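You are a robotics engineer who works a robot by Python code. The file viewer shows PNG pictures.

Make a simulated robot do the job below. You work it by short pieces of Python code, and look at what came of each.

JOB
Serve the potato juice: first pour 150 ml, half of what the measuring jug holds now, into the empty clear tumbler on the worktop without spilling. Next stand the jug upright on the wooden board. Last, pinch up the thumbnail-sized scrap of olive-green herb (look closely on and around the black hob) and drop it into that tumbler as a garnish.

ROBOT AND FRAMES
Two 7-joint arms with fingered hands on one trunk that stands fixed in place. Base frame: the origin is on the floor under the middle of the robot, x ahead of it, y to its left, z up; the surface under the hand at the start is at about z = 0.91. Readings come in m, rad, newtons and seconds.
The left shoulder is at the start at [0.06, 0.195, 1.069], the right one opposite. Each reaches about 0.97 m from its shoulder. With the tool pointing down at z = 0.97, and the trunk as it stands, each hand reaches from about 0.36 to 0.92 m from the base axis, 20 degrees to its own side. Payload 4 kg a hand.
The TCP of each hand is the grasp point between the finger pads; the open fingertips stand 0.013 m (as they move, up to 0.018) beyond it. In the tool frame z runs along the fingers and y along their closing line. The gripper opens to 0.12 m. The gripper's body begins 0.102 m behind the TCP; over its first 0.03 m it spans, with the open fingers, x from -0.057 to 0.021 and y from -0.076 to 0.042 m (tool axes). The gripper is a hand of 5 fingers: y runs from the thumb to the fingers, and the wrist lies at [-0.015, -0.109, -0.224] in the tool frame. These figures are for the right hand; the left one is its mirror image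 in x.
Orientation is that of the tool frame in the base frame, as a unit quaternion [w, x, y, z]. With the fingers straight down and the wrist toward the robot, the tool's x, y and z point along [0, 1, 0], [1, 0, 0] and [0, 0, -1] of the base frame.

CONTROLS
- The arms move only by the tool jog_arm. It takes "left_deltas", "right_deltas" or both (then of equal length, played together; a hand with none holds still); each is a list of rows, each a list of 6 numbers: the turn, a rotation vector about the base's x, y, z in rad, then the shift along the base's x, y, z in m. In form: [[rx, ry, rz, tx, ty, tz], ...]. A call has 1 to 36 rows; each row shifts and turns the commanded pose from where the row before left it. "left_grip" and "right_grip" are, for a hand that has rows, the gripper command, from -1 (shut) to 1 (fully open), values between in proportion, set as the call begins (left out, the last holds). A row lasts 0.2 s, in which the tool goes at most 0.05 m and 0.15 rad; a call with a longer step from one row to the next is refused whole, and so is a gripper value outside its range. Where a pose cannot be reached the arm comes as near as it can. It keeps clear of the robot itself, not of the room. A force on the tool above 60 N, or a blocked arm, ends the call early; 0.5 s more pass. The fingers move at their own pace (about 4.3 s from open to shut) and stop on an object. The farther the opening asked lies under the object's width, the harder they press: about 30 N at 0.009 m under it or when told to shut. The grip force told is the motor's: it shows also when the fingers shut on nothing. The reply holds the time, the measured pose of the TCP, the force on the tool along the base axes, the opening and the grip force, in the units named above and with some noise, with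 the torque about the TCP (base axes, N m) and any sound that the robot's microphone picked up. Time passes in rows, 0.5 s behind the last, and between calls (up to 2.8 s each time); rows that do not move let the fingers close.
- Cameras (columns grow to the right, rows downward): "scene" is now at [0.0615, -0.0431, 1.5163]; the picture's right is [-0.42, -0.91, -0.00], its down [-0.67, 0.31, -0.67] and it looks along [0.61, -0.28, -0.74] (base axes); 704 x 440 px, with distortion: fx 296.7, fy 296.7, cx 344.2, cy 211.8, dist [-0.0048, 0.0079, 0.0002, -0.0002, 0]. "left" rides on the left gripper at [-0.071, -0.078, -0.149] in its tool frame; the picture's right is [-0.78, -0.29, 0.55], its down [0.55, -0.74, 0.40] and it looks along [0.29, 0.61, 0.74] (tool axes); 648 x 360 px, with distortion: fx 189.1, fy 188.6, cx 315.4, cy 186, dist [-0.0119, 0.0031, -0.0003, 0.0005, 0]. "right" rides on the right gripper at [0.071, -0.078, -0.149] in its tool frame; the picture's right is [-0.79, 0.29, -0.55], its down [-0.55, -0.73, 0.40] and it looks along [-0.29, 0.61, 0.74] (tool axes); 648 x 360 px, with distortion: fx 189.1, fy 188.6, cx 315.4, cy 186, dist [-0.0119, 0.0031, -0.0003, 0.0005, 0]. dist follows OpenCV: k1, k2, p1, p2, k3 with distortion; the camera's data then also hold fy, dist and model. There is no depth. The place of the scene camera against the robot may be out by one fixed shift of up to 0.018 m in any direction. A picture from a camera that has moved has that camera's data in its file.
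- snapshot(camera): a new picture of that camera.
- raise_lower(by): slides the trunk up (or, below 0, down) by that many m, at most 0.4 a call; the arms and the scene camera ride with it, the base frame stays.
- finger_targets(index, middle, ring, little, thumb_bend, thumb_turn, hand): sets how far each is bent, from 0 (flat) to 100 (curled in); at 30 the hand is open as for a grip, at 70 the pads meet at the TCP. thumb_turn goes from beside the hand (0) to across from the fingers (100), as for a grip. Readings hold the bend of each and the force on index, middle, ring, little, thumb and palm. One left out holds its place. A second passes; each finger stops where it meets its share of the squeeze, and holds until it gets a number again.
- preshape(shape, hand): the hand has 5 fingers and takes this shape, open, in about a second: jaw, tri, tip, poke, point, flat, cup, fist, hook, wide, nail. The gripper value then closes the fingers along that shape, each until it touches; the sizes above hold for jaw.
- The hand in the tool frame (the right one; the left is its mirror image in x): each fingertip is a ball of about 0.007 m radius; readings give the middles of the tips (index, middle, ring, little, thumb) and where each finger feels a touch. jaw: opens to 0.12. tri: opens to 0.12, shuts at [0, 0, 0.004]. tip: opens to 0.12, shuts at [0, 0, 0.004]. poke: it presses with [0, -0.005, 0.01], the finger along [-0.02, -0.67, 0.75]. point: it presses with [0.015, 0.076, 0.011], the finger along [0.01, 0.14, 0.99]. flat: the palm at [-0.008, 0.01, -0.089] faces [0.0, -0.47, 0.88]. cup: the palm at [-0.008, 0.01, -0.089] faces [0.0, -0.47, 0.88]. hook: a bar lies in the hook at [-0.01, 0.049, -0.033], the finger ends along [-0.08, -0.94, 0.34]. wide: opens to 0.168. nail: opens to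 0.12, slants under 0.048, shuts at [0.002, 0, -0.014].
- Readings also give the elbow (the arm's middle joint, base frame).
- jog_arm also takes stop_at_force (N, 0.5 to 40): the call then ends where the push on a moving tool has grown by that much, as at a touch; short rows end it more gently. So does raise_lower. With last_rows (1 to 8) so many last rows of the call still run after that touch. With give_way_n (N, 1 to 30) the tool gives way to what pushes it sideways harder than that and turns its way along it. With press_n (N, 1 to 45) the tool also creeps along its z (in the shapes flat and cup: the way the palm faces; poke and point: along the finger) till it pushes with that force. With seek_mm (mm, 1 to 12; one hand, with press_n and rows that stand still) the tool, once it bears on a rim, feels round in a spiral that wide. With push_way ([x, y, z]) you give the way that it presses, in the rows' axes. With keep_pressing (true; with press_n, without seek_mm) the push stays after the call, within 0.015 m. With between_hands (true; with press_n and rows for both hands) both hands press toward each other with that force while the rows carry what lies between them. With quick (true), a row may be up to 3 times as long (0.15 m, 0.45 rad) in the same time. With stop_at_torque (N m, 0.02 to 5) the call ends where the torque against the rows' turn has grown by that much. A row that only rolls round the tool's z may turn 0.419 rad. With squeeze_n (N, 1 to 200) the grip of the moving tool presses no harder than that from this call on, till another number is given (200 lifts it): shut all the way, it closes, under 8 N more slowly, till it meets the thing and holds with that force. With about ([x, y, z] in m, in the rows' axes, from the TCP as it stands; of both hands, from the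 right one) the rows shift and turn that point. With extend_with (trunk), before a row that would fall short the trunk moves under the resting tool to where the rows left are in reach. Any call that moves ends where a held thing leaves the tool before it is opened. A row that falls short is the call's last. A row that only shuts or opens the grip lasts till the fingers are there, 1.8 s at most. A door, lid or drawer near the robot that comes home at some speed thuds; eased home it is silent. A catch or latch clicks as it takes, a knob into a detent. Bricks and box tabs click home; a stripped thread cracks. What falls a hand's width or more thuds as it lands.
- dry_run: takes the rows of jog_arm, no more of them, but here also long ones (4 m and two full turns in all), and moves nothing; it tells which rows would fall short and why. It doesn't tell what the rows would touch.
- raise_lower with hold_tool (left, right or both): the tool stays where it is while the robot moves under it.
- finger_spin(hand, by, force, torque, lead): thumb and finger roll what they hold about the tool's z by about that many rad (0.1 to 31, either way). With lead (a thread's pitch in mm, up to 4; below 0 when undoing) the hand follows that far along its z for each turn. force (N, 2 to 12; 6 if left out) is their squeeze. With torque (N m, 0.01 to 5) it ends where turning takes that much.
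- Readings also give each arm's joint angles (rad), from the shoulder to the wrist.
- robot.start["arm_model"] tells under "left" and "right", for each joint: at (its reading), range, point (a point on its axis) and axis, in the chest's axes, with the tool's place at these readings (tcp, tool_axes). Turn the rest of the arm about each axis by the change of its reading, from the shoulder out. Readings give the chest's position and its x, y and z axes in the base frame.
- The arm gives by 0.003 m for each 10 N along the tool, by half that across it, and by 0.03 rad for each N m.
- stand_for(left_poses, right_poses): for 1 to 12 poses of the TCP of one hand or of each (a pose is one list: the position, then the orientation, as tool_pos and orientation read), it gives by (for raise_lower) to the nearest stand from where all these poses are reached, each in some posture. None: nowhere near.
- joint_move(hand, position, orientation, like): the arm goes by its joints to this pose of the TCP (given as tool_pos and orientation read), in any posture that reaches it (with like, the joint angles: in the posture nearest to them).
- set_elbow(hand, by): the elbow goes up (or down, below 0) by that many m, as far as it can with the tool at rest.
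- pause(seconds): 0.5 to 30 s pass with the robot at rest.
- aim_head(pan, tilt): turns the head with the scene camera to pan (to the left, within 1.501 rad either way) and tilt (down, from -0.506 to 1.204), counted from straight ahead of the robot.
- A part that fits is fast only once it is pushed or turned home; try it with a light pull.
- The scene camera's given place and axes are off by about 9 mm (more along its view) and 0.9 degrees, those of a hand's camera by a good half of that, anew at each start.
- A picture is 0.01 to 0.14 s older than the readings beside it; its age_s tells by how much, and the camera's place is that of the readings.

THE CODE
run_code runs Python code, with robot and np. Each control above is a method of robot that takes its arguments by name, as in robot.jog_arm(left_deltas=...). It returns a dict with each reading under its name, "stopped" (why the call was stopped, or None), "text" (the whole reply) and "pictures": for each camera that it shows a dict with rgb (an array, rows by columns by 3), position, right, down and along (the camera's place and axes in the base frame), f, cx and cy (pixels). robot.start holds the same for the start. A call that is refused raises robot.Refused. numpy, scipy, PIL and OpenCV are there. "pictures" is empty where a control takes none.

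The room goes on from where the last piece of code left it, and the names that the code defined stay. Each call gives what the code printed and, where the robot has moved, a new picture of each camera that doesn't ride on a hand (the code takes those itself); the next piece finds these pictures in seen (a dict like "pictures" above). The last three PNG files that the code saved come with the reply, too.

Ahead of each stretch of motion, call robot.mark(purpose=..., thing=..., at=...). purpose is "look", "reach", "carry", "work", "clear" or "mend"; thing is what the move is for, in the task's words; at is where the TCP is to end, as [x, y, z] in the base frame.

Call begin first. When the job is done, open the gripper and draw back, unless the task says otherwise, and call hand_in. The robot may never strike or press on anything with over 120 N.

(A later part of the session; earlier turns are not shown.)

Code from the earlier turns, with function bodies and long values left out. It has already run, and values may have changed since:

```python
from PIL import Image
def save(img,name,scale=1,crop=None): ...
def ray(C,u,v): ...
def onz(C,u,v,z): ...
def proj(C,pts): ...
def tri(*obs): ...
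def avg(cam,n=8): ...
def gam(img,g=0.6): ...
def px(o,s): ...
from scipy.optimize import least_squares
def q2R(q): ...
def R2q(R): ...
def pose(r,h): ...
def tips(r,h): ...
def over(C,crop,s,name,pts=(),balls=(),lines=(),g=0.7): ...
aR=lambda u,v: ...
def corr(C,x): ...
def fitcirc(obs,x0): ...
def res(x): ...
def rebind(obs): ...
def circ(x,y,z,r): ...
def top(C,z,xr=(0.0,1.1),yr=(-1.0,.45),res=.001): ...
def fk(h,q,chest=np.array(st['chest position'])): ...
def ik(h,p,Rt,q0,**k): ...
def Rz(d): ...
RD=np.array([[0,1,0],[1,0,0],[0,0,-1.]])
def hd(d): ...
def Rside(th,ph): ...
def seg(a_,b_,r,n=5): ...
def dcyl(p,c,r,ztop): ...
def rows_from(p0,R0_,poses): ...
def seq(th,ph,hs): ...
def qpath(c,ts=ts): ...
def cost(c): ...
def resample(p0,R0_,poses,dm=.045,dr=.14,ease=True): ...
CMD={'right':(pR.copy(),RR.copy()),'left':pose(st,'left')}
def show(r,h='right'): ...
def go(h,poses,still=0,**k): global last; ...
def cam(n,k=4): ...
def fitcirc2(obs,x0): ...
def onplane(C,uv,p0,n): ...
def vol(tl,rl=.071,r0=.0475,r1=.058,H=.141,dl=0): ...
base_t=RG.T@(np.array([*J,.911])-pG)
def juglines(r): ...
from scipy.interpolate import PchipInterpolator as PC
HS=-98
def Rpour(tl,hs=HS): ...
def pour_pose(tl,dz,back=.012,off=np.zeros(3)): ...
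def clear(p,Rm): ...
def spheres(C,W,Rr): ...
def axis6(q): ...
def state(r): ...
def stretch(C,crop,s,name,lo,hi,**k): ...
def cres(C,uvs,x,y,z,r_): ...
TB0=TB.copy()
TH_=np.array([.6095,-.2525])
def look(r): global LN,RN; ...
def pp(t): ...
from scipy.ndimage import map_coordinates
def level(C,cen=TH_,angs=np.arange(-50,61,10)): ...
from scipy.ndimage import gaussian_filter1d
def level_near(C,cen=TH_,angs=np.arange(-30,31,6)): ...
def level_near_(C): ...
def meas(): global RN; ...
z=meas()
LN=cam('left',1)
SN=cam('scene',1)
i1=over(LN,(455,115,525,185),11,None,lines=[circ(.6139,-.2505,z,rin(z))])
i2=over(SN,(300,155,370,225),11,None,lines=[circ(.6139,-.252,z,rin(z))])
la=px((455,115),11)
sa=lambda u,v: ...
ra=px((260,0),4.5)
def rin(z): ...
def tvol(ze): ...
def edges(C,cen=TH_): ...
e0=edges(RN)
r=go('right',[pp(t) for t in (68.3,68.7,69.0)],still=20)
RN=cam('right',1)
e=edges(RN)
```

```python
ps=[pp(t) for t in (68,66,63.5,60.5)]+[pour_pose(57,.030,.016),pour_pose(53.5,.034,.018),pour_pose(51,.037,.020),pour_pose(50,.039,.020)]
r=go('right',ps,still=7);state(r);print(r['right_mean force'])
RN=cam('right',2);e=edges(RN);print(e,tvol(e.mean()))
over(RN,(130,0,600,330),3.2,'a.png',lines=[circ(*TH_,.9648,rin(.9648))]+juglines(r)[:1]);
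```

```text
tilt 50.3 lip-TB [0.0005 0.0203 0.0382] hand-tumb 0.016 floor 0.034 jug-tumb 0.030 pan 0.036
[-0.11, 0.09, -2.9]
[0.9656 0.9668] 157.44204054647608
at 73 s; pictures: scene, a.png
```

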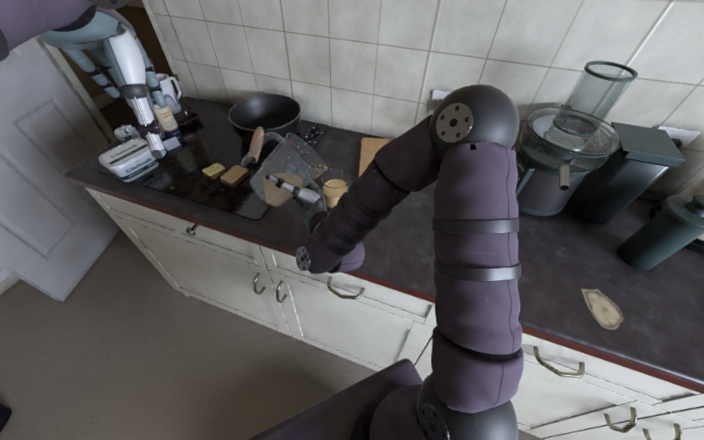

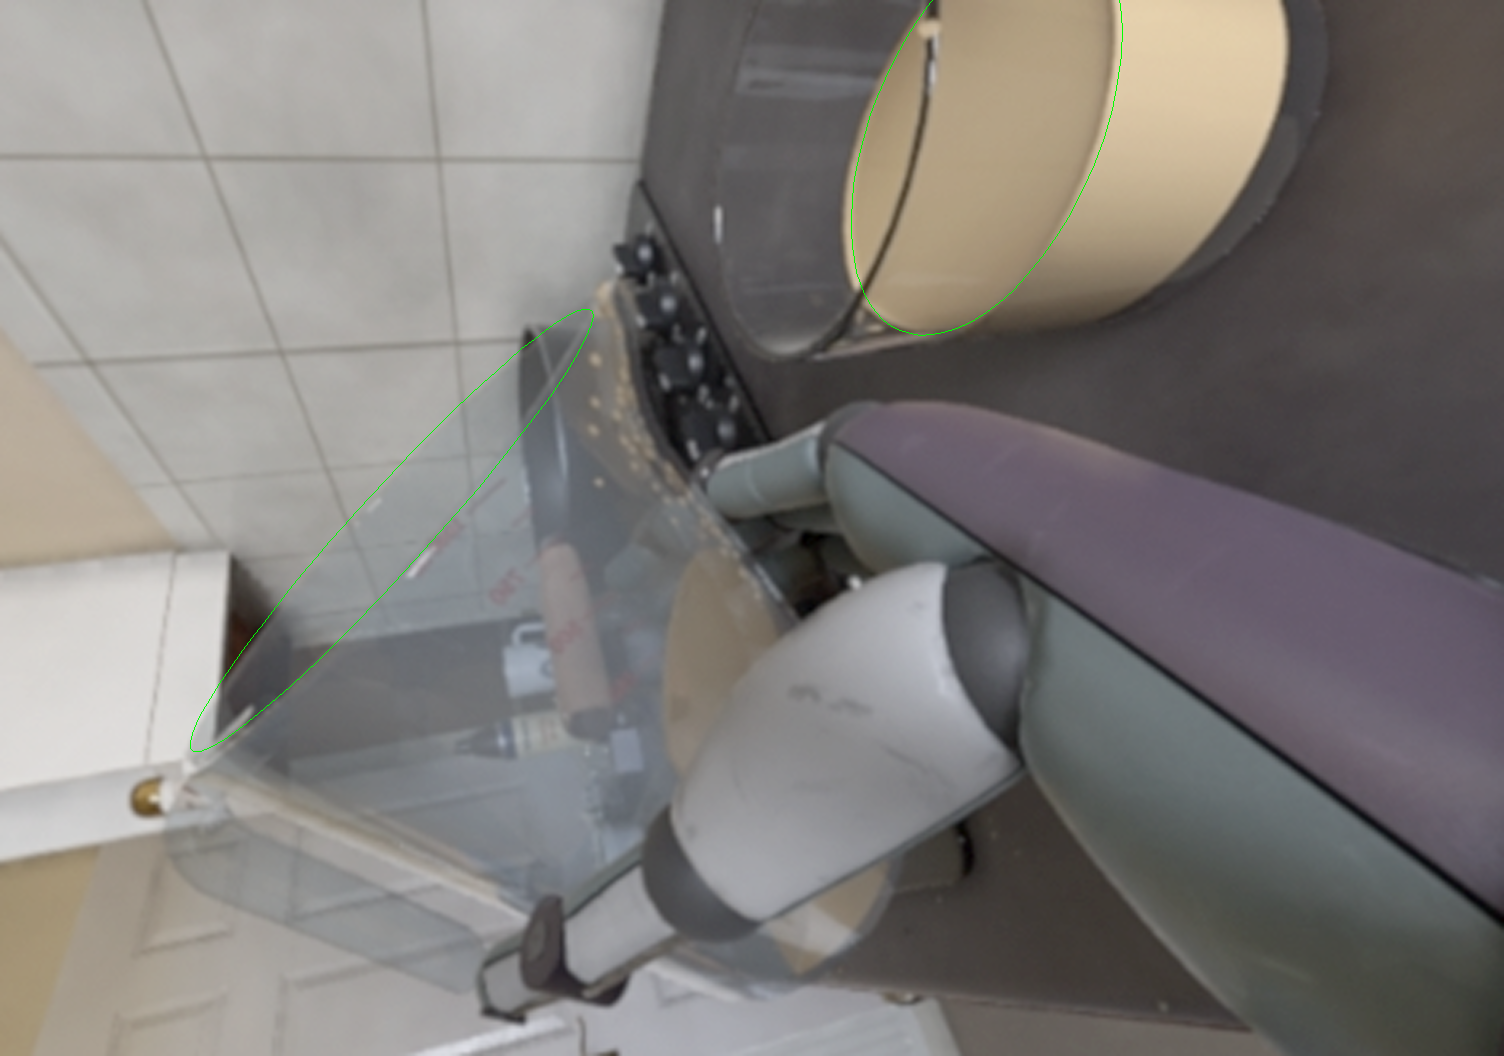

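```python
BP=np.array([.704,-.465,.925]);HB=225.5
Rb=Rpour(0,HB);pb=BP-Rb@base_t;print(pb)
pc=CMD['right'][0]
kn=np.array([[*pc,360+HS,50],[.63,-.122,1.098,260,24],[.64,-.235,1.12,246,3],[.68,-.37,1.105,233,0],[pb[0]-.003,pb[1]+.008,1.045,226,0],[*(pb+[0,0,.014]),HB,0]])
f=PC([0,.9,2.0,3.1,4.0,4.5],kn)
car=[(v[:3],Rpour(v[4],v[3])) for v in f(np.linspace(0,4.5,60))[1:]]
car=resample(*CMD['right'],car,dm=.022,dr=.088);print(len(car))
ok=True
for p,Rm in car:
    s_=clear(p,Rm);print(p.round(3),s_);ok&=min(float(x) for x in s_.split()[1::2])>.011
t_=robot.dry_run(right_deltas=rows_from(*CMD['right'],car))['text'];print(t_)
if ok and t_.startswith('every'):
    robot.mark(purpose='carry',thing='measuring jug onto the wooden board',at=[float(v) for v in pb])
    r=go('right',car,still=3);show(r);state(r)
    p,Rm=pose(r,'right')
    R6=cam('right');over(R6,(100,30,520,360),3.4,'a.png',lines=juglines(r))
    L6=cam('left');over(L6,(430,0,648,200),6,'b.png',lines=juglines(r)+[circ(*BP,.049)]);
```

```text
[ 0.7131 -0.4568  0.9875]
27
[ 0.631 -0.119  1.055] hand-tumb 0.014 floor 0.039 jug-tumb 0.035 pan 0.034
[ 0.63  -0.119  1.063] hand-tumb 0.018 floor 0.050 jug-tumb 0.043 pan 0.034
[ 0.63  -0.119  1.072] hand-tumb 0.024 floor 0.063 jug-tumb 0.051 pan 0.035
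[ 0.63  -0.12   1.081] hand-tumb 0.021 floor 0.077 jug-tumb 0.057 pan 0.036
[ 0.63  -0.121  1.09 ] hand-tumb 0.016 floor 0.091 jug-tumb 0.061 pan 0.039
[ 0.63  -0.122  1.097] hand-tumb 0.020 floor 0.105 jug-tumb 0.061 pan 0.043
[ 0.63  -0.127  1.103] hand-tumb 0.027 floor 0.117 jug-tumb 0.055 pan 0.048
[ 0.631 -0.142  1.108] hand-tumb 0.038 floor 0.129 jug-tumb 0.042 pan 0.058
[ 0.633 -0.162  1.113] hand-tumb 0.047 floor 0.138 jug-tumb 0.037 pan 0.073
[ 0.635 -0.183  1.116] hand-tumb 0.055 floor 0.146 jug-tumb 0.043 pan 0.082
[ 0.637 -0.204  1.118] hand-tumb 0.061 floor 0.152 jug-tumb 0.048 pan 0.087
[ 0.639 -0.225  1.12 ] hand-tumb 0.067 floor 0.155 jug-tumb 0.052 pan 0.097
[ 0.642 -0.246  1.12 ] hand-tumb 0.074 floor 0.156 jug-tumb 0.053 pan 0.110
[ 0.646 -0.267  1.119] hand-tumb 0.083 floor 0.156 jug-tumb 0.053 pan 0.125
[ 0.652 -0.288  1.117] hand-tumb 0.090 floor 0.155 jug-tumb 0.052 pan 0.140
[ 0.659 -0.308  1.115] hand-tumb 0.097 floor 0.153 jug-tumb 0.051 pan 0.156
[ 0.665 -0.328  1.113] hand-tumb 0.098 floor 0.151 jug-tumb 0.049 pan 0.171
[ 0.672 -0.348  1.109] hand-tumb 0.098 floor 0.148 jug-tumb 0.052 pan 0.186
[ 0.679 -0.368  1.105] hand-tumb 0.099 floor 0.144 jug-tumb 0.063 pan 0.201
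[ 0.686 -0.387  1.099] hand-tumb 0.099 floor 0.138 jug-tumb 0.076 pan 0.215
[ 0.693 -0.405  1.09 ] hand-tumb 0.098 floor 0.129 jug-tumb 0.090 pan 0.227
[ 0.699 -0.422  1.078] hand-tumb 0.097 floor 0.117 jug-tumb 0.105 pan 0.238
[ 0.705 -0.437  1.064] hand-tumb 0.095 floor 0.103 jug-tumb 0.120 pan 0.248
[ 0.71  -0.448  1.046] hand-tumb 0.091 floor 0.085 jug-tumb 0.130 pan 0.256
[ 0.712 -0.454  1.026] hand-tumb 0.085 floor 0.065 jug-tumb 0.135 pan 0.261
[ 0.713 -0.456  1.01 ] hand-tumb 0.082 floor 0.049 jug-tumb 0.137 pan 0.263
[ 0.713 -0.457  1.002] hand-tumb 0.080 floor 0.040 jug-tumb 0.136 pan 0.263
every row is in reach
right fingertips at the last pose, as now bent (base frame): [[0.723, -0.518, 1.006], [0.721, -0.517, 0.99], [0.713, -0.519, 0.975], [0.694, -0.519, 0.963], [0.71, -0.396, 1.0]]
stopped: None t 80.2
  right_tool_pos [0.7126, -0.4566, 1.001]
  right_orientation [-0.027, 0.777, 0.036, 0.628]
  right_force [-0.2, -0.4, -2.9]
  right_mean force [-0.15, -0.04, -3.26]
  right_wrist_torque [0.03, 0.0, 0.01]
  right_width 0.1086
  right_grip_force 23.9
  right_shape wide
  right_bend [33.0, 34.0, 34.0, 36.0, 35.0, 98.0]
  right_finger forces [14.4, 11.0, 2.9, 0.1, 27.8, 0.0]
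  right_fingertips [[0.0053, 0.062, 0.0053], [-0.0121, 0.0611, 0.0064], [-0.0277, 0.0609, 0.0014], [-0.0441, 0.0611, -0.0141], [-0.0004, -0.0598, 0.004]]
  right_touch [[0.0053, 0.0575, 0.0042], [-0.0122, 0.0566, 0.0044], [-0.0281, 0.0558, 0.0002], None, [0.0022, -0.0483, -0.0244]]
  right_joint angles [0.208, 0.529, -0.065, 1.901, 0.414, -0.918, 0.911]
  right_elbow [0.2654, -0.3388, 1.3202]
  right joints allow a turn about the tool's z of [0.698, -6.283]
  trunk travel left (down, up) [-0.491, 0.099]
  chest position [0.003, -0.0019, 1.0682]
tilt 0.1 lip-TB [ 0.0428 -0.2622  0.0813] hand-tumb 0.080 floor 0.040 jug-tumb 0.136 pan 0.263
at 80 s; pictures: scene, a.png, b.png
```

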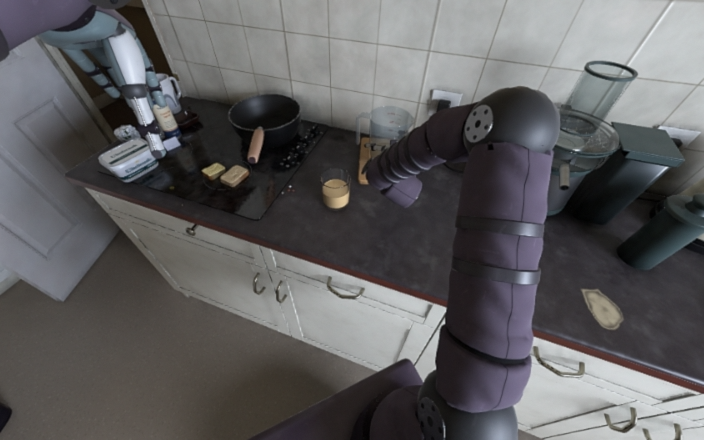

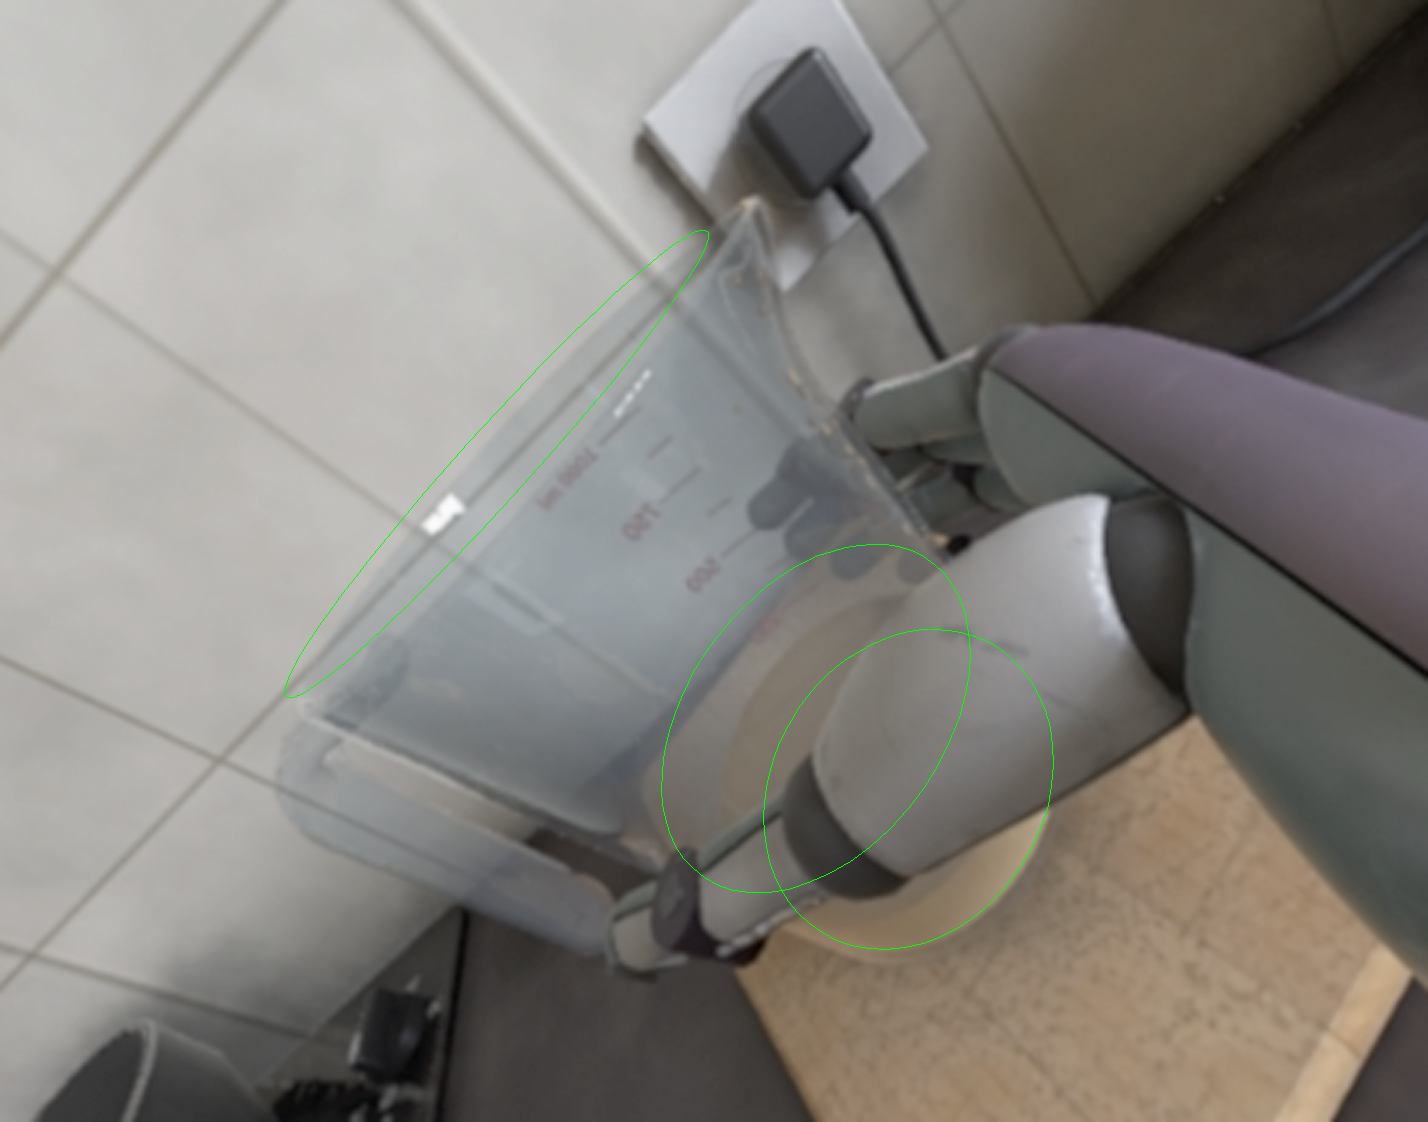

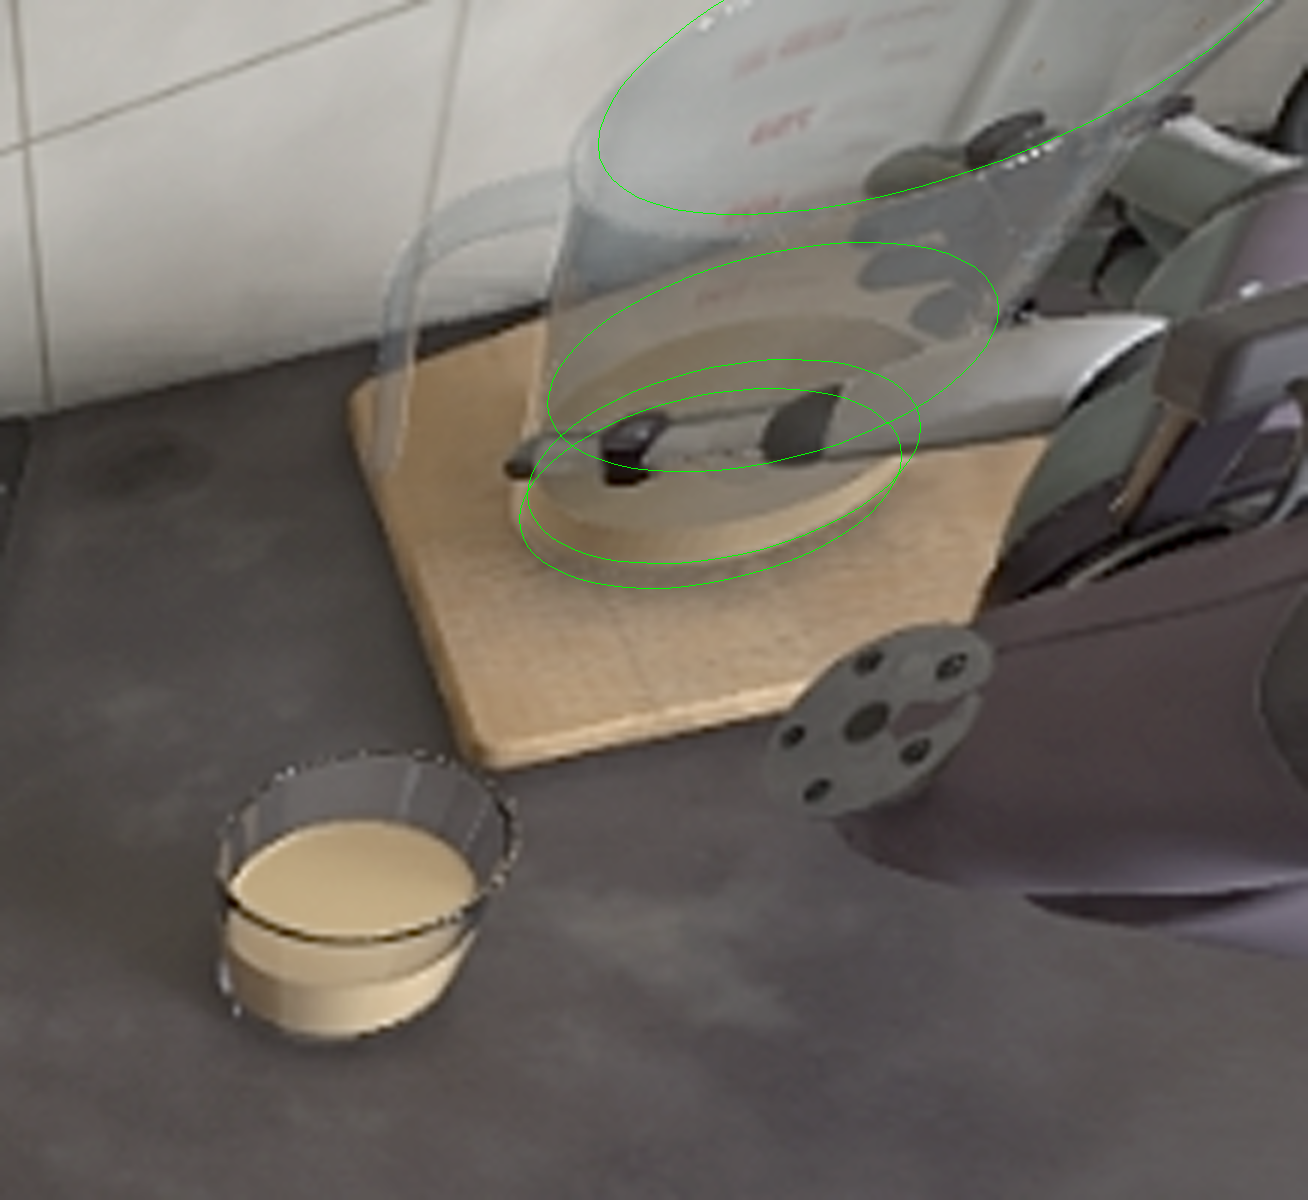

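```python
pc=CMD['right'][0]
r=go('right',[(pc-[0,0,d],Rb) for d in (.003,.006,.008,.010,.0115,.013,.0145,.016,.0175,.019,.0205)],stop_at_force=3);show(r)
```

```text
stopped: stopped in row 9 (right hand): the force on the tool changed by as much as was asked; the commanded pose now lies on the row's line, as far along as the tool got t 82.5
  right_tool_pos [0.71, -0.4562, 0.9882]
  right_orientation [-0.027, 0.777, 0.035, 0.628]
  right_force [-0.4, 0.0, -1.2]
  right_wrist_torque [0.01, -0.1, 0.02]
  right_width 0.1089
  right_grip_force 24.2
  right_shape wide
  right_bend [33.0, 34.0, 34.0, 36.0, 35.0, 98.0]
  right_finger forces [14.0, 11.3, 3.1, 0.1, 27.7, 0.0]
  right_fingertips [[0.0061, 0.0616, 0.0053], [-0.0108, 0.0608, 0.0063], [-0.0277, 0.0609, 0.0014], [-0.0441, 0.0611, -0.0141], [-0.0004, -0.0598, 0.004]]
  right_touch [[0.0053, 0.058, 0.0049], [-0.011, 0.0565, 0.0054], [-0.0283, 0.0571, 0.0004], None, [0.0017, -0.0484, -0.0239]]
  right_joint angles [0.195, 0.56, -0.093, 1.904, 0.394, -0.942, 0.951]
  right_elbow [0.2733, -0.3307, 1.3174]
  right joints allow a turn about the tool's z of [0.698, -6.109]
  trunk travel left (down, up) [-0.492, 0.098]
  chest position [0.0029, -0.0017, 1.0686]
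  stopped in row 9 (right hand) the force on the tool changed by as much as was asked; the commanded pose now lies on the row's line, as far along as the tool got
at 83 s; pictures: scene
```

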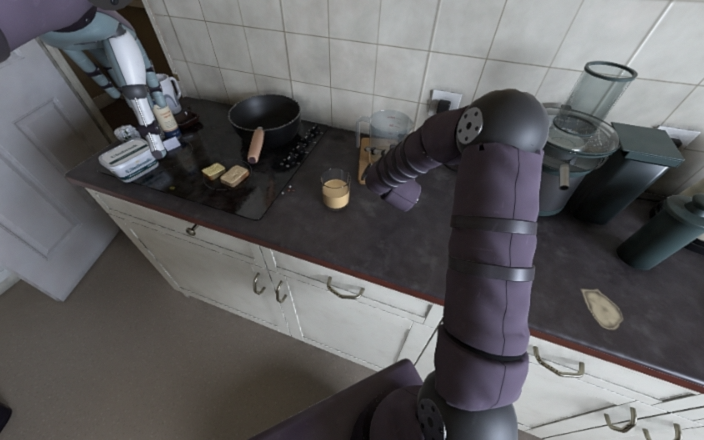

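```python
pc,Rc_=CMD['right']
pend=np.array([.555,-.48,1.09])
robot.mark(purpose='clear',thing='measuring jug',at=[float(v) for v in pend])
r=go('right',[(pc-[0,0,.0006],Rc_)],still=9,right_grip=1);show(r)
R7=cam('right');over(R7,(100,30,520,360),3.4,'a.png',lines=juglines(r));
```

```text
stopped: None t 85.5
  right_tool_pos [0.7106, -0.4575, 0.9871]
  right_orientation [-0.027, 0.778, 0.035, 0.627]
  right_force [-0.1, -0.6, -0.3]
  right_mean force [-0.04, -0.01, 0.24]
  right_wrist_torque [0.0, 0.03, -0.02]
  right_width 0.1673
  right_grip_force 0.0
  right_shape wide
  right_bend [18.0, 19.0, 17.0, 4.0, 0.0, 100.0]
  right_finger forces [0.0, 0.0, 0.1, 0.0, 0.0, 0.0]
  right_fingertips [[0.0054, 0.0909, -0.0122], [-0.0115, 0.0911, -0.0117], [-0.0279, 0.0917, -0.0172], [-0.0464, 0.0907, -0.0361], [0.0001, -0.0906, -0.0161]]
  right_joint angles [0.195, 0.562, -0.093, 1.899, 0.396, -0.939, 0.948]
  right_elbow [0.2732, -0.3321, 1.3129]
  right joints allow a turn about the tool's z of [0.698, -6.109]
  trunk travel left (down, up) [-0.492, 0.098]
  chest position [0.0028, -0.0017, 1.0687]
at 86 s; pictures: scene, a.png
```

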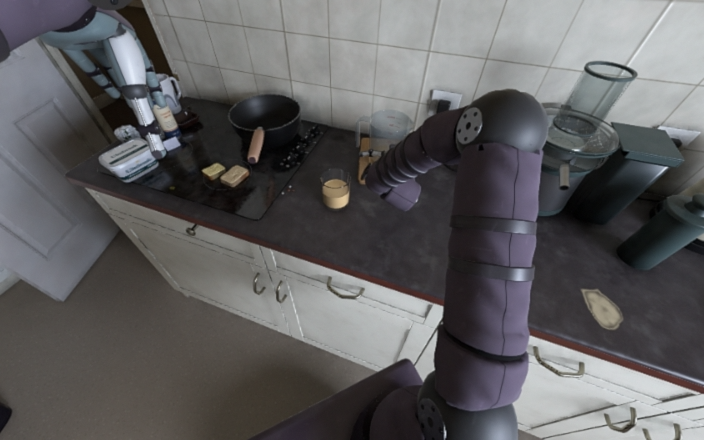

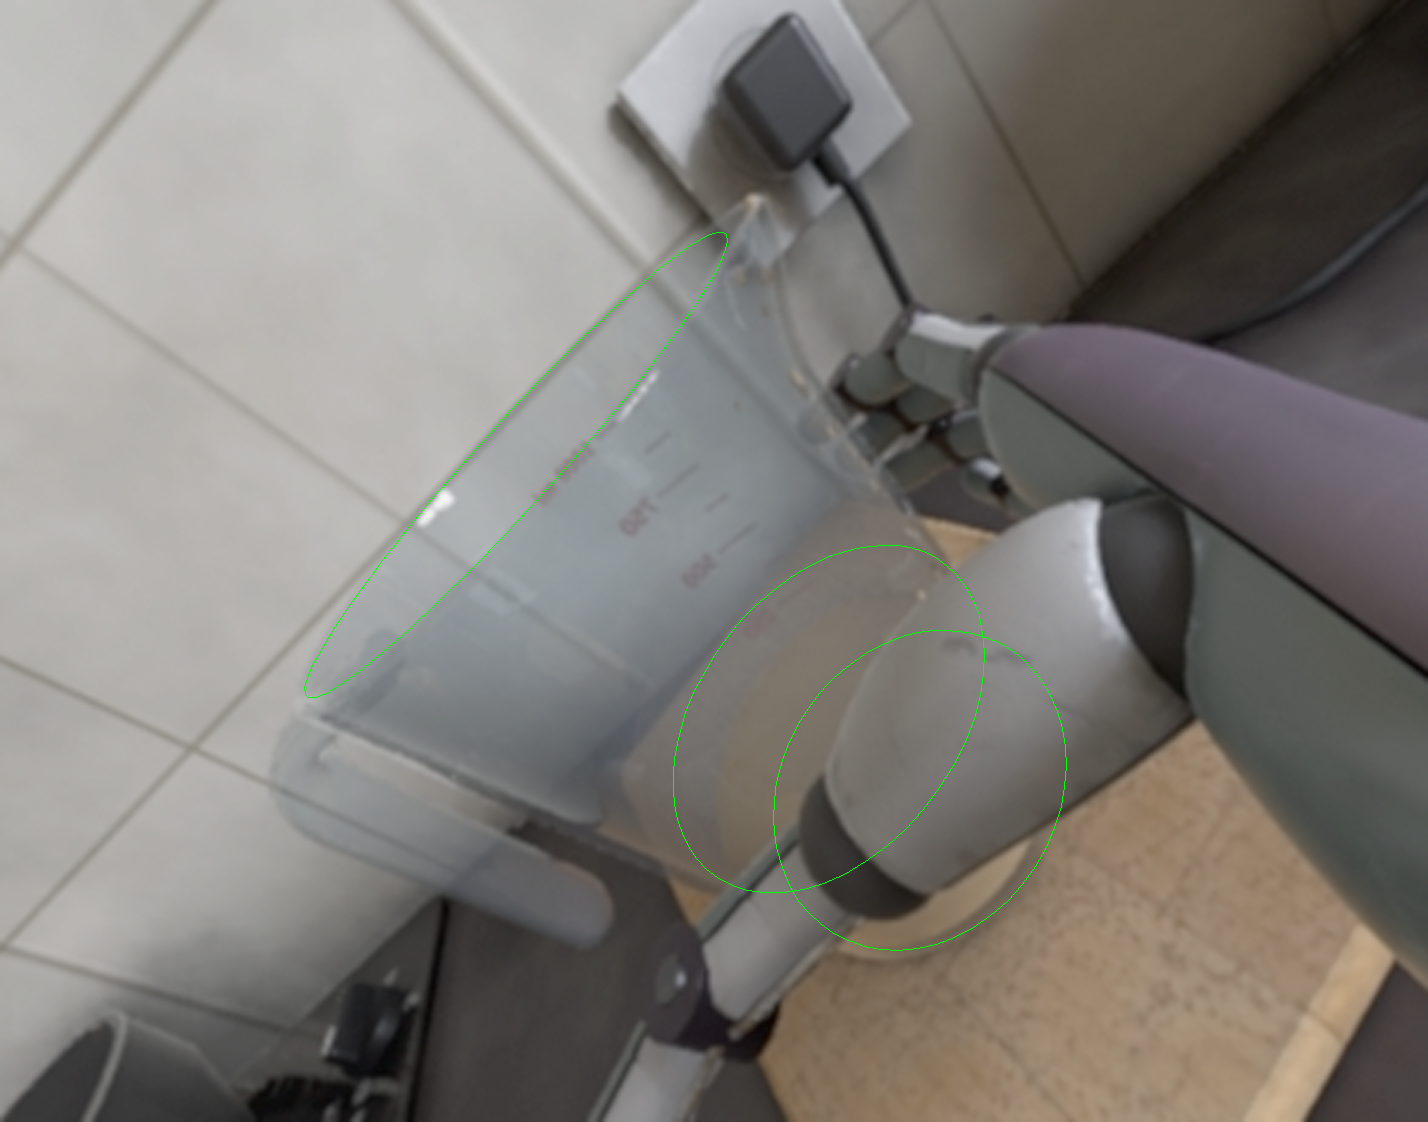

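```python
pc,Rc_=CMD['right']
pend=np.array([.56,-.485,1.05])
robot.mark(purpose='clear',thing='measuring jug',at=[float(v) for v in pend])
ps=resample(pc,Rc_,[(pc-.075*Rc_[:,2]+.003*Rc_[:,1],Rc_),(pend,Rc_)],dm=.026)
r=go('right',ps);show(r)
HERB=np.array([.855,.168,.919])
for yaw in (0,-30,30):
    print(robot.dry_run(left_deltas=rows_from(*CMD['left'],[(HERB+[0,0,.08],Rz(yaw)@RD),(HERB+[0,0,-.008],Rz(yaw)@RD),(HERB+[0,0,.15],Rz(yaw)@RD),(TB0+[0,0,.03],Rz(-30)@RD)]))['text'])
S8=cam('scene',8);L8=cam('left',8);R8=cam('right')
over(S8,(60,80,430,250),4.2,'a.png');over(R8,(100,30,520,360),3,'b.png');over(L8,(430,0,648,200),6,'c.png');
```

```text
stopped: None t 87.9
  right_tool_pos [0.5605, -0.4866, 1.0516]
  right_orientation [-0.027, 0.778, 0.035, 0.626]
  right_force [-1.2, 0.2, 0.2]
  right_wrist_torque [0.01, -0.03, 0.0]
  right_width 0.1673
  right_grip_force 0.0
  right_shape wide
  right_bend [18.0, 19.0, 17.0, 4.0, 0.0, 100.0]
  right_finger forces [0.0, 0.0, 0.1, 0.0, 0.1, 0.0]
  right_fingertips [[0.0054, 0.0909, -0.0122], [-0.0115, 0.0911, -0.0117], [-0.0279, 0.0917, -0.0172], [-0.0464, 0.0907, -0.0361], [0.0001, -0.0906, -0.0161]]
  right_joint angles [0.265, 0.129, -0.148, 2.342, 0.22, -0.932, 1.028]
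  right_elbow [0.1401, -0.3387, 1.387]
  right joints allow a turn about the tool's z of [0.698, -5.934]
  trunk travel left (down, up) [-0.492, 0.098]
  chest position [0.0024, -0.0003, 1.07]
left hand would fall short: row 3 (row 3: the arm is stretched; short by 0.006 m and 0.0 rad; another posture of the arm reaches the last pose; with extend_with the robot looks for a place from which the rows are in reach)
left fingertips at the last pose, as now bent (base frame): [[0.667, -0.289, 1.028], [0.676, -0.274, 1.027], [0.685, -0.26, 1.032], [0.693, -0.248, 1.05], [0.554, -0.217, 1.031]]
left hand would fall short: row 3 (row 3: the arm is stretched; short by 0.08 m and 0.0 rad; another posture of the arm reaches the last pose; with extend_with the robot looks for a place from which the rows are in reach)
left fingertips at the last pose, as now bent (base frame): [[0.667, -0.289, 1.028], [0.676, -0.274, 1.027], [0.685, -0.26, 1.032], [0.693, -0.248, 1.05], [0.554, -0.217, 1.031]]
left hand would fall short: row 3 (row 3: the arm is stretched; short by 0.031 m and 0.0 rad; another posture of the arm reaches the last pose; with extend_with the robot looks for a place from which the rows are in reach)
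left fingertips at the last pose, as now bent (base frame): [[0.667, -0.289, 1.027], [0.676, -0.274, 1.027], [0.685, -0.26, 1.032], [0.693, -0.248, 1.05], [0.554, -0.217, 1.031]]
at 88 s; pictures: scene, a.png, b.png, c.png
```

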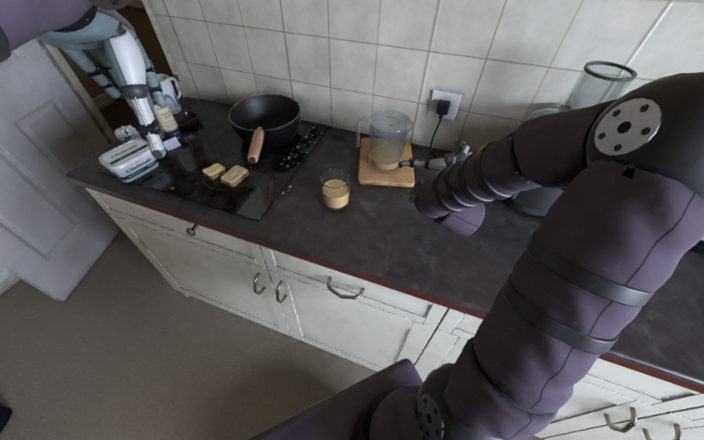

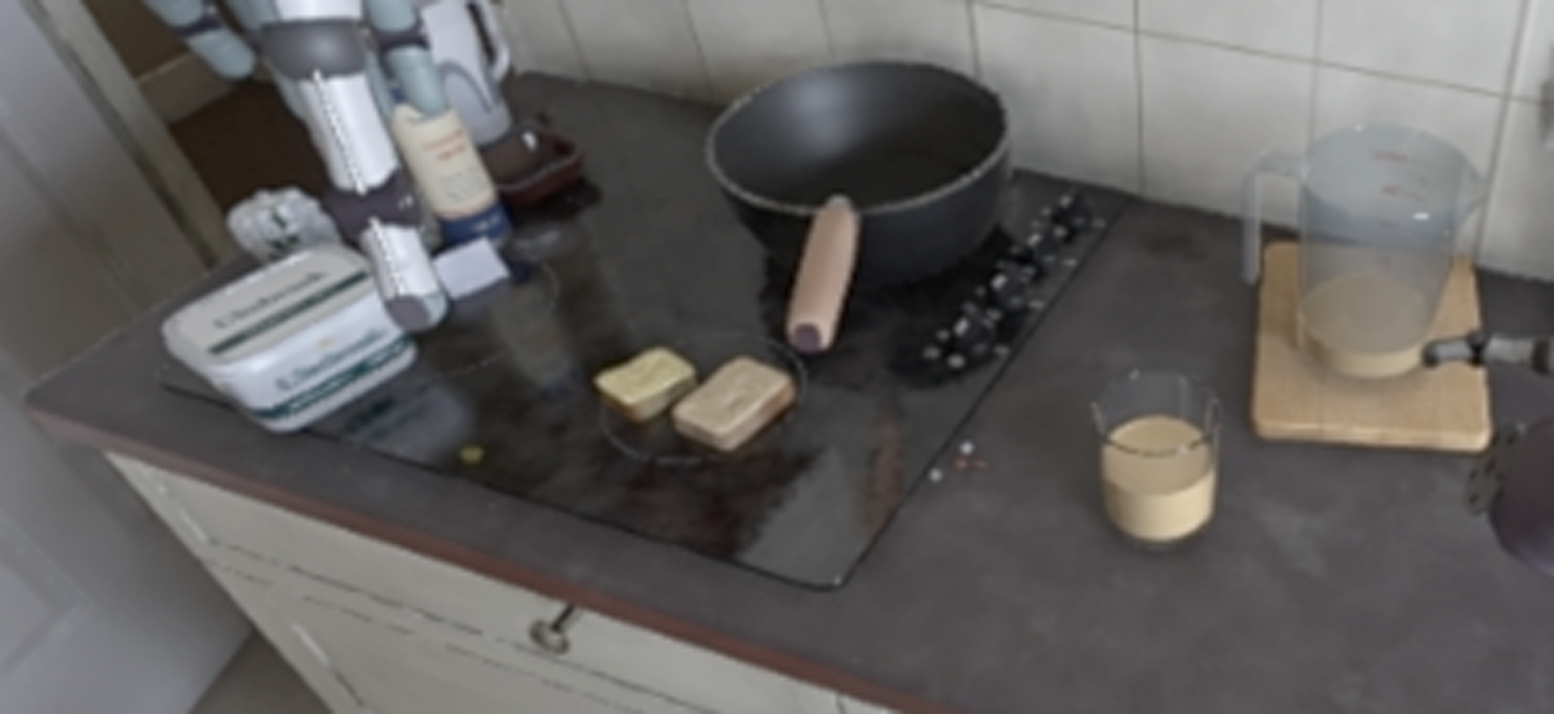

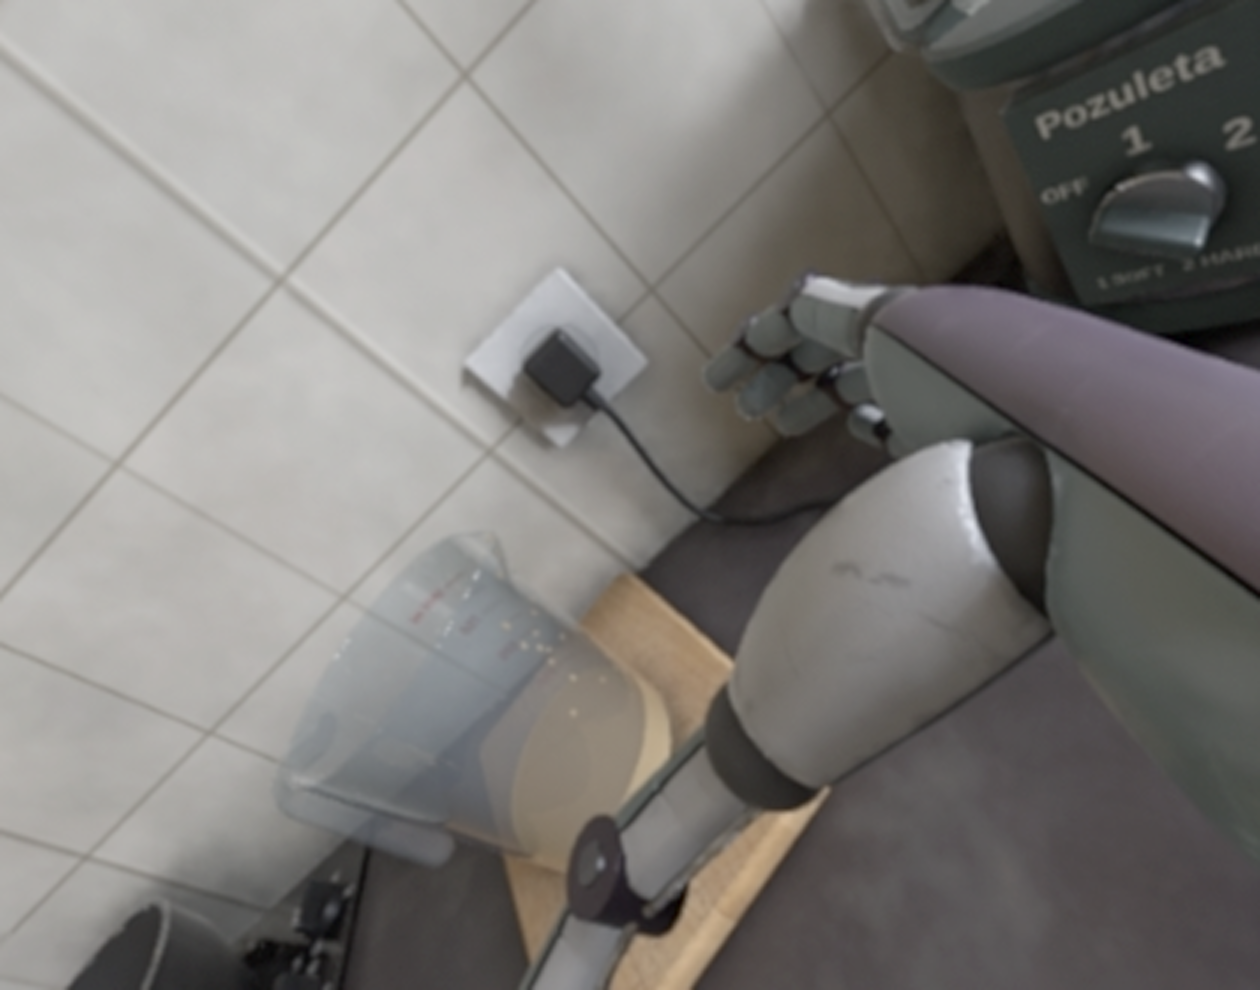

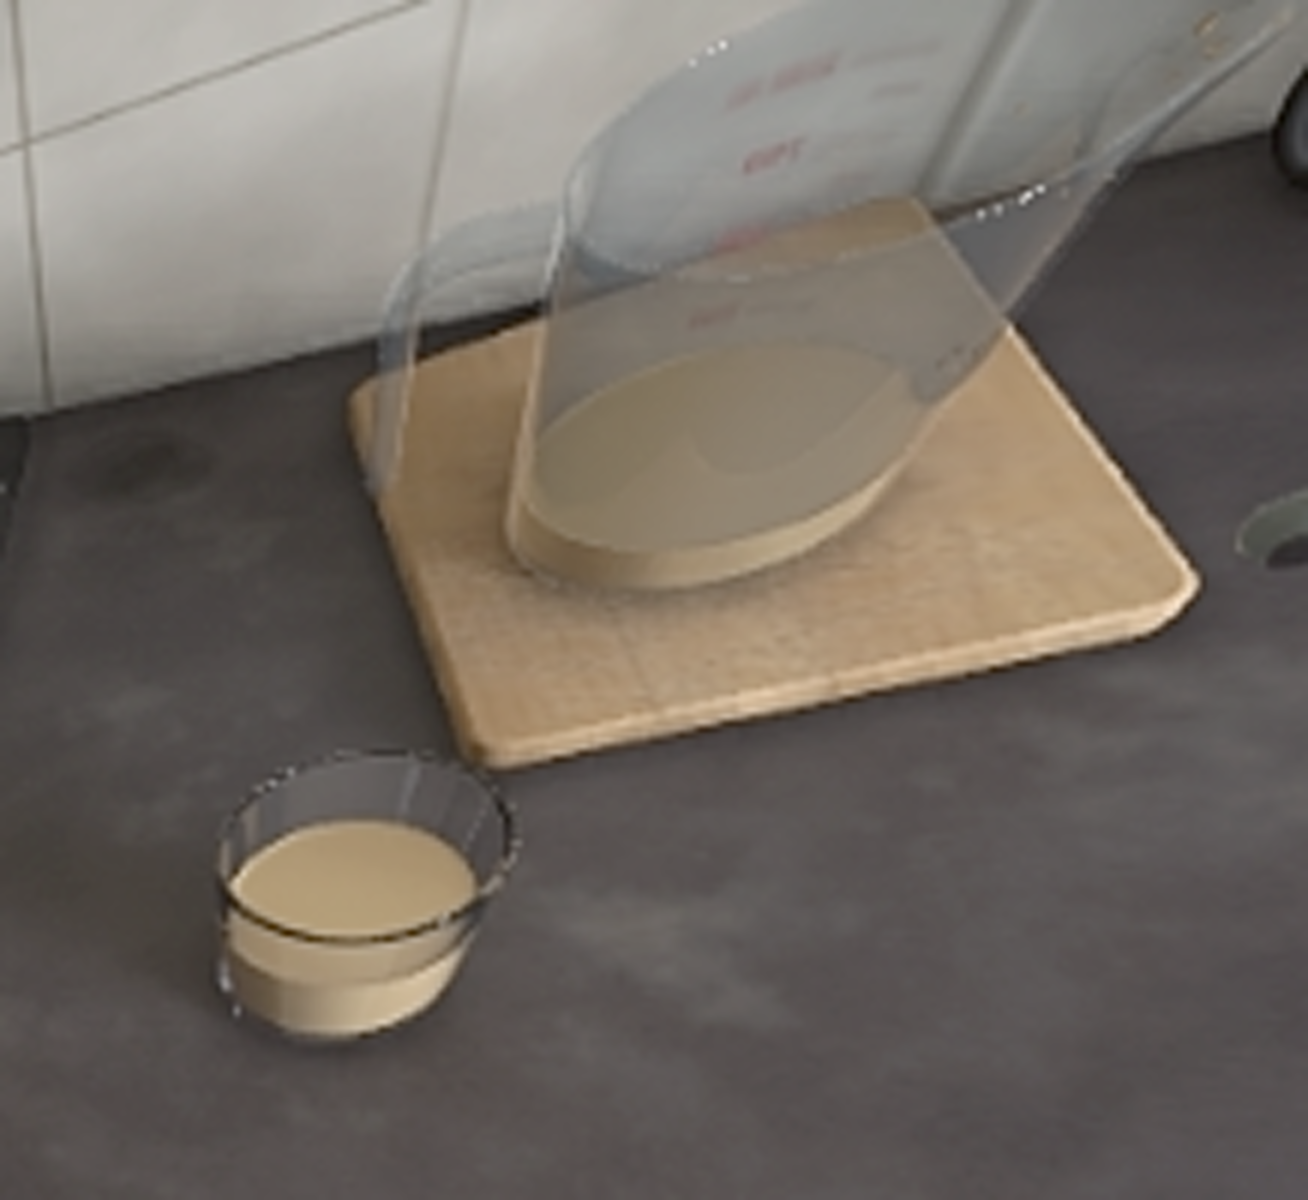

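```python
pl=np.array([.838,.168,.972])
ps=resample(*CMD['left'],[(np.array([.70,.135,1.15]),RD),(pl,RD)],dm=.04)
t_=robot.dry_run(left_deltas=rows_from(*CMD['left'],ps))['text'];print(len(ps),t_)
if t_.startswith('every'):
    robot.mark(purpose='reach',thing='scrap of olive-green herb',at=[.855,.168,.91])
    r=robot.preshape(shape='nail',hand='left')
    r=go('left',ps,still=2,left_grip=-.45);show(r,'left')
    L9=cam('left',10);S9=cam('scene')
    over(L9,(0,0,648,360),2.4,'a.png',balls=tips(r,'left'),pts=[HERB])
    u,v=proj(L9,HERB)[0].astype(int);print(u,v)
    over(L9,(u-40,v-40,u+40,v+40),12,'b.png')
    over(S9,(90,100,280,240),6,'c.png',balls=tips(r,'left'));
```

```text
15 every row is in reach
left fingertips at the last pose, as now bent (base frame): [[0.904, 0.163, 0.968], [0.904, 0.18, 0.968], [0.905, 0.197, 0.973], [0.906, 0.212, 0.991], [0.77, 0.169, 0.971]]
stopped: None t 93.2
  left_tool_pos [0.8376, 0.1704, 0.9704]
  left_orientation [-0.001, 0.707, 0.708, 0.001]
  left_force [0.6, -0.6, -0.1]
  left_mean force [0.0, -0.15, 0.03]
  left_wrist_torque [0.0, 0.01, 0.0]
  left_width 0.0325
  left_grip_force 0.0
  left_shape nail
  left_bend [68.0, 93.0, 95.0, 96.0, 47.0, 100.0]
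  left_finger forces [0.1, 0.1, 0.1, 0.1, 0.0, 0.0]
  left_fingertips [[0.0001, 0.0245, -0.0131], [0.0078, -0.0065, -0.0561], [0.0244, -0.0095, -0.0654], [0.0375, -0.0106, -0.0725], [-0.0002, -0.025, -0.0138]]
  left_joint angles [-0.178, 0.962, -0.044, 0.972, -0.576, 0.665, 0.407]
  left_elbow [0.3656, 0.2053, 1.247]
  left joints allow a turn about the tool's z of [0.698, -0.873]
  trunk travel left (down, up) [-0.492, 0.098]
  chest position [0.0033, -0.0001, 1.0692]
336 224
at 93 s; pictures: scene, a.png, b.png, c.png
```

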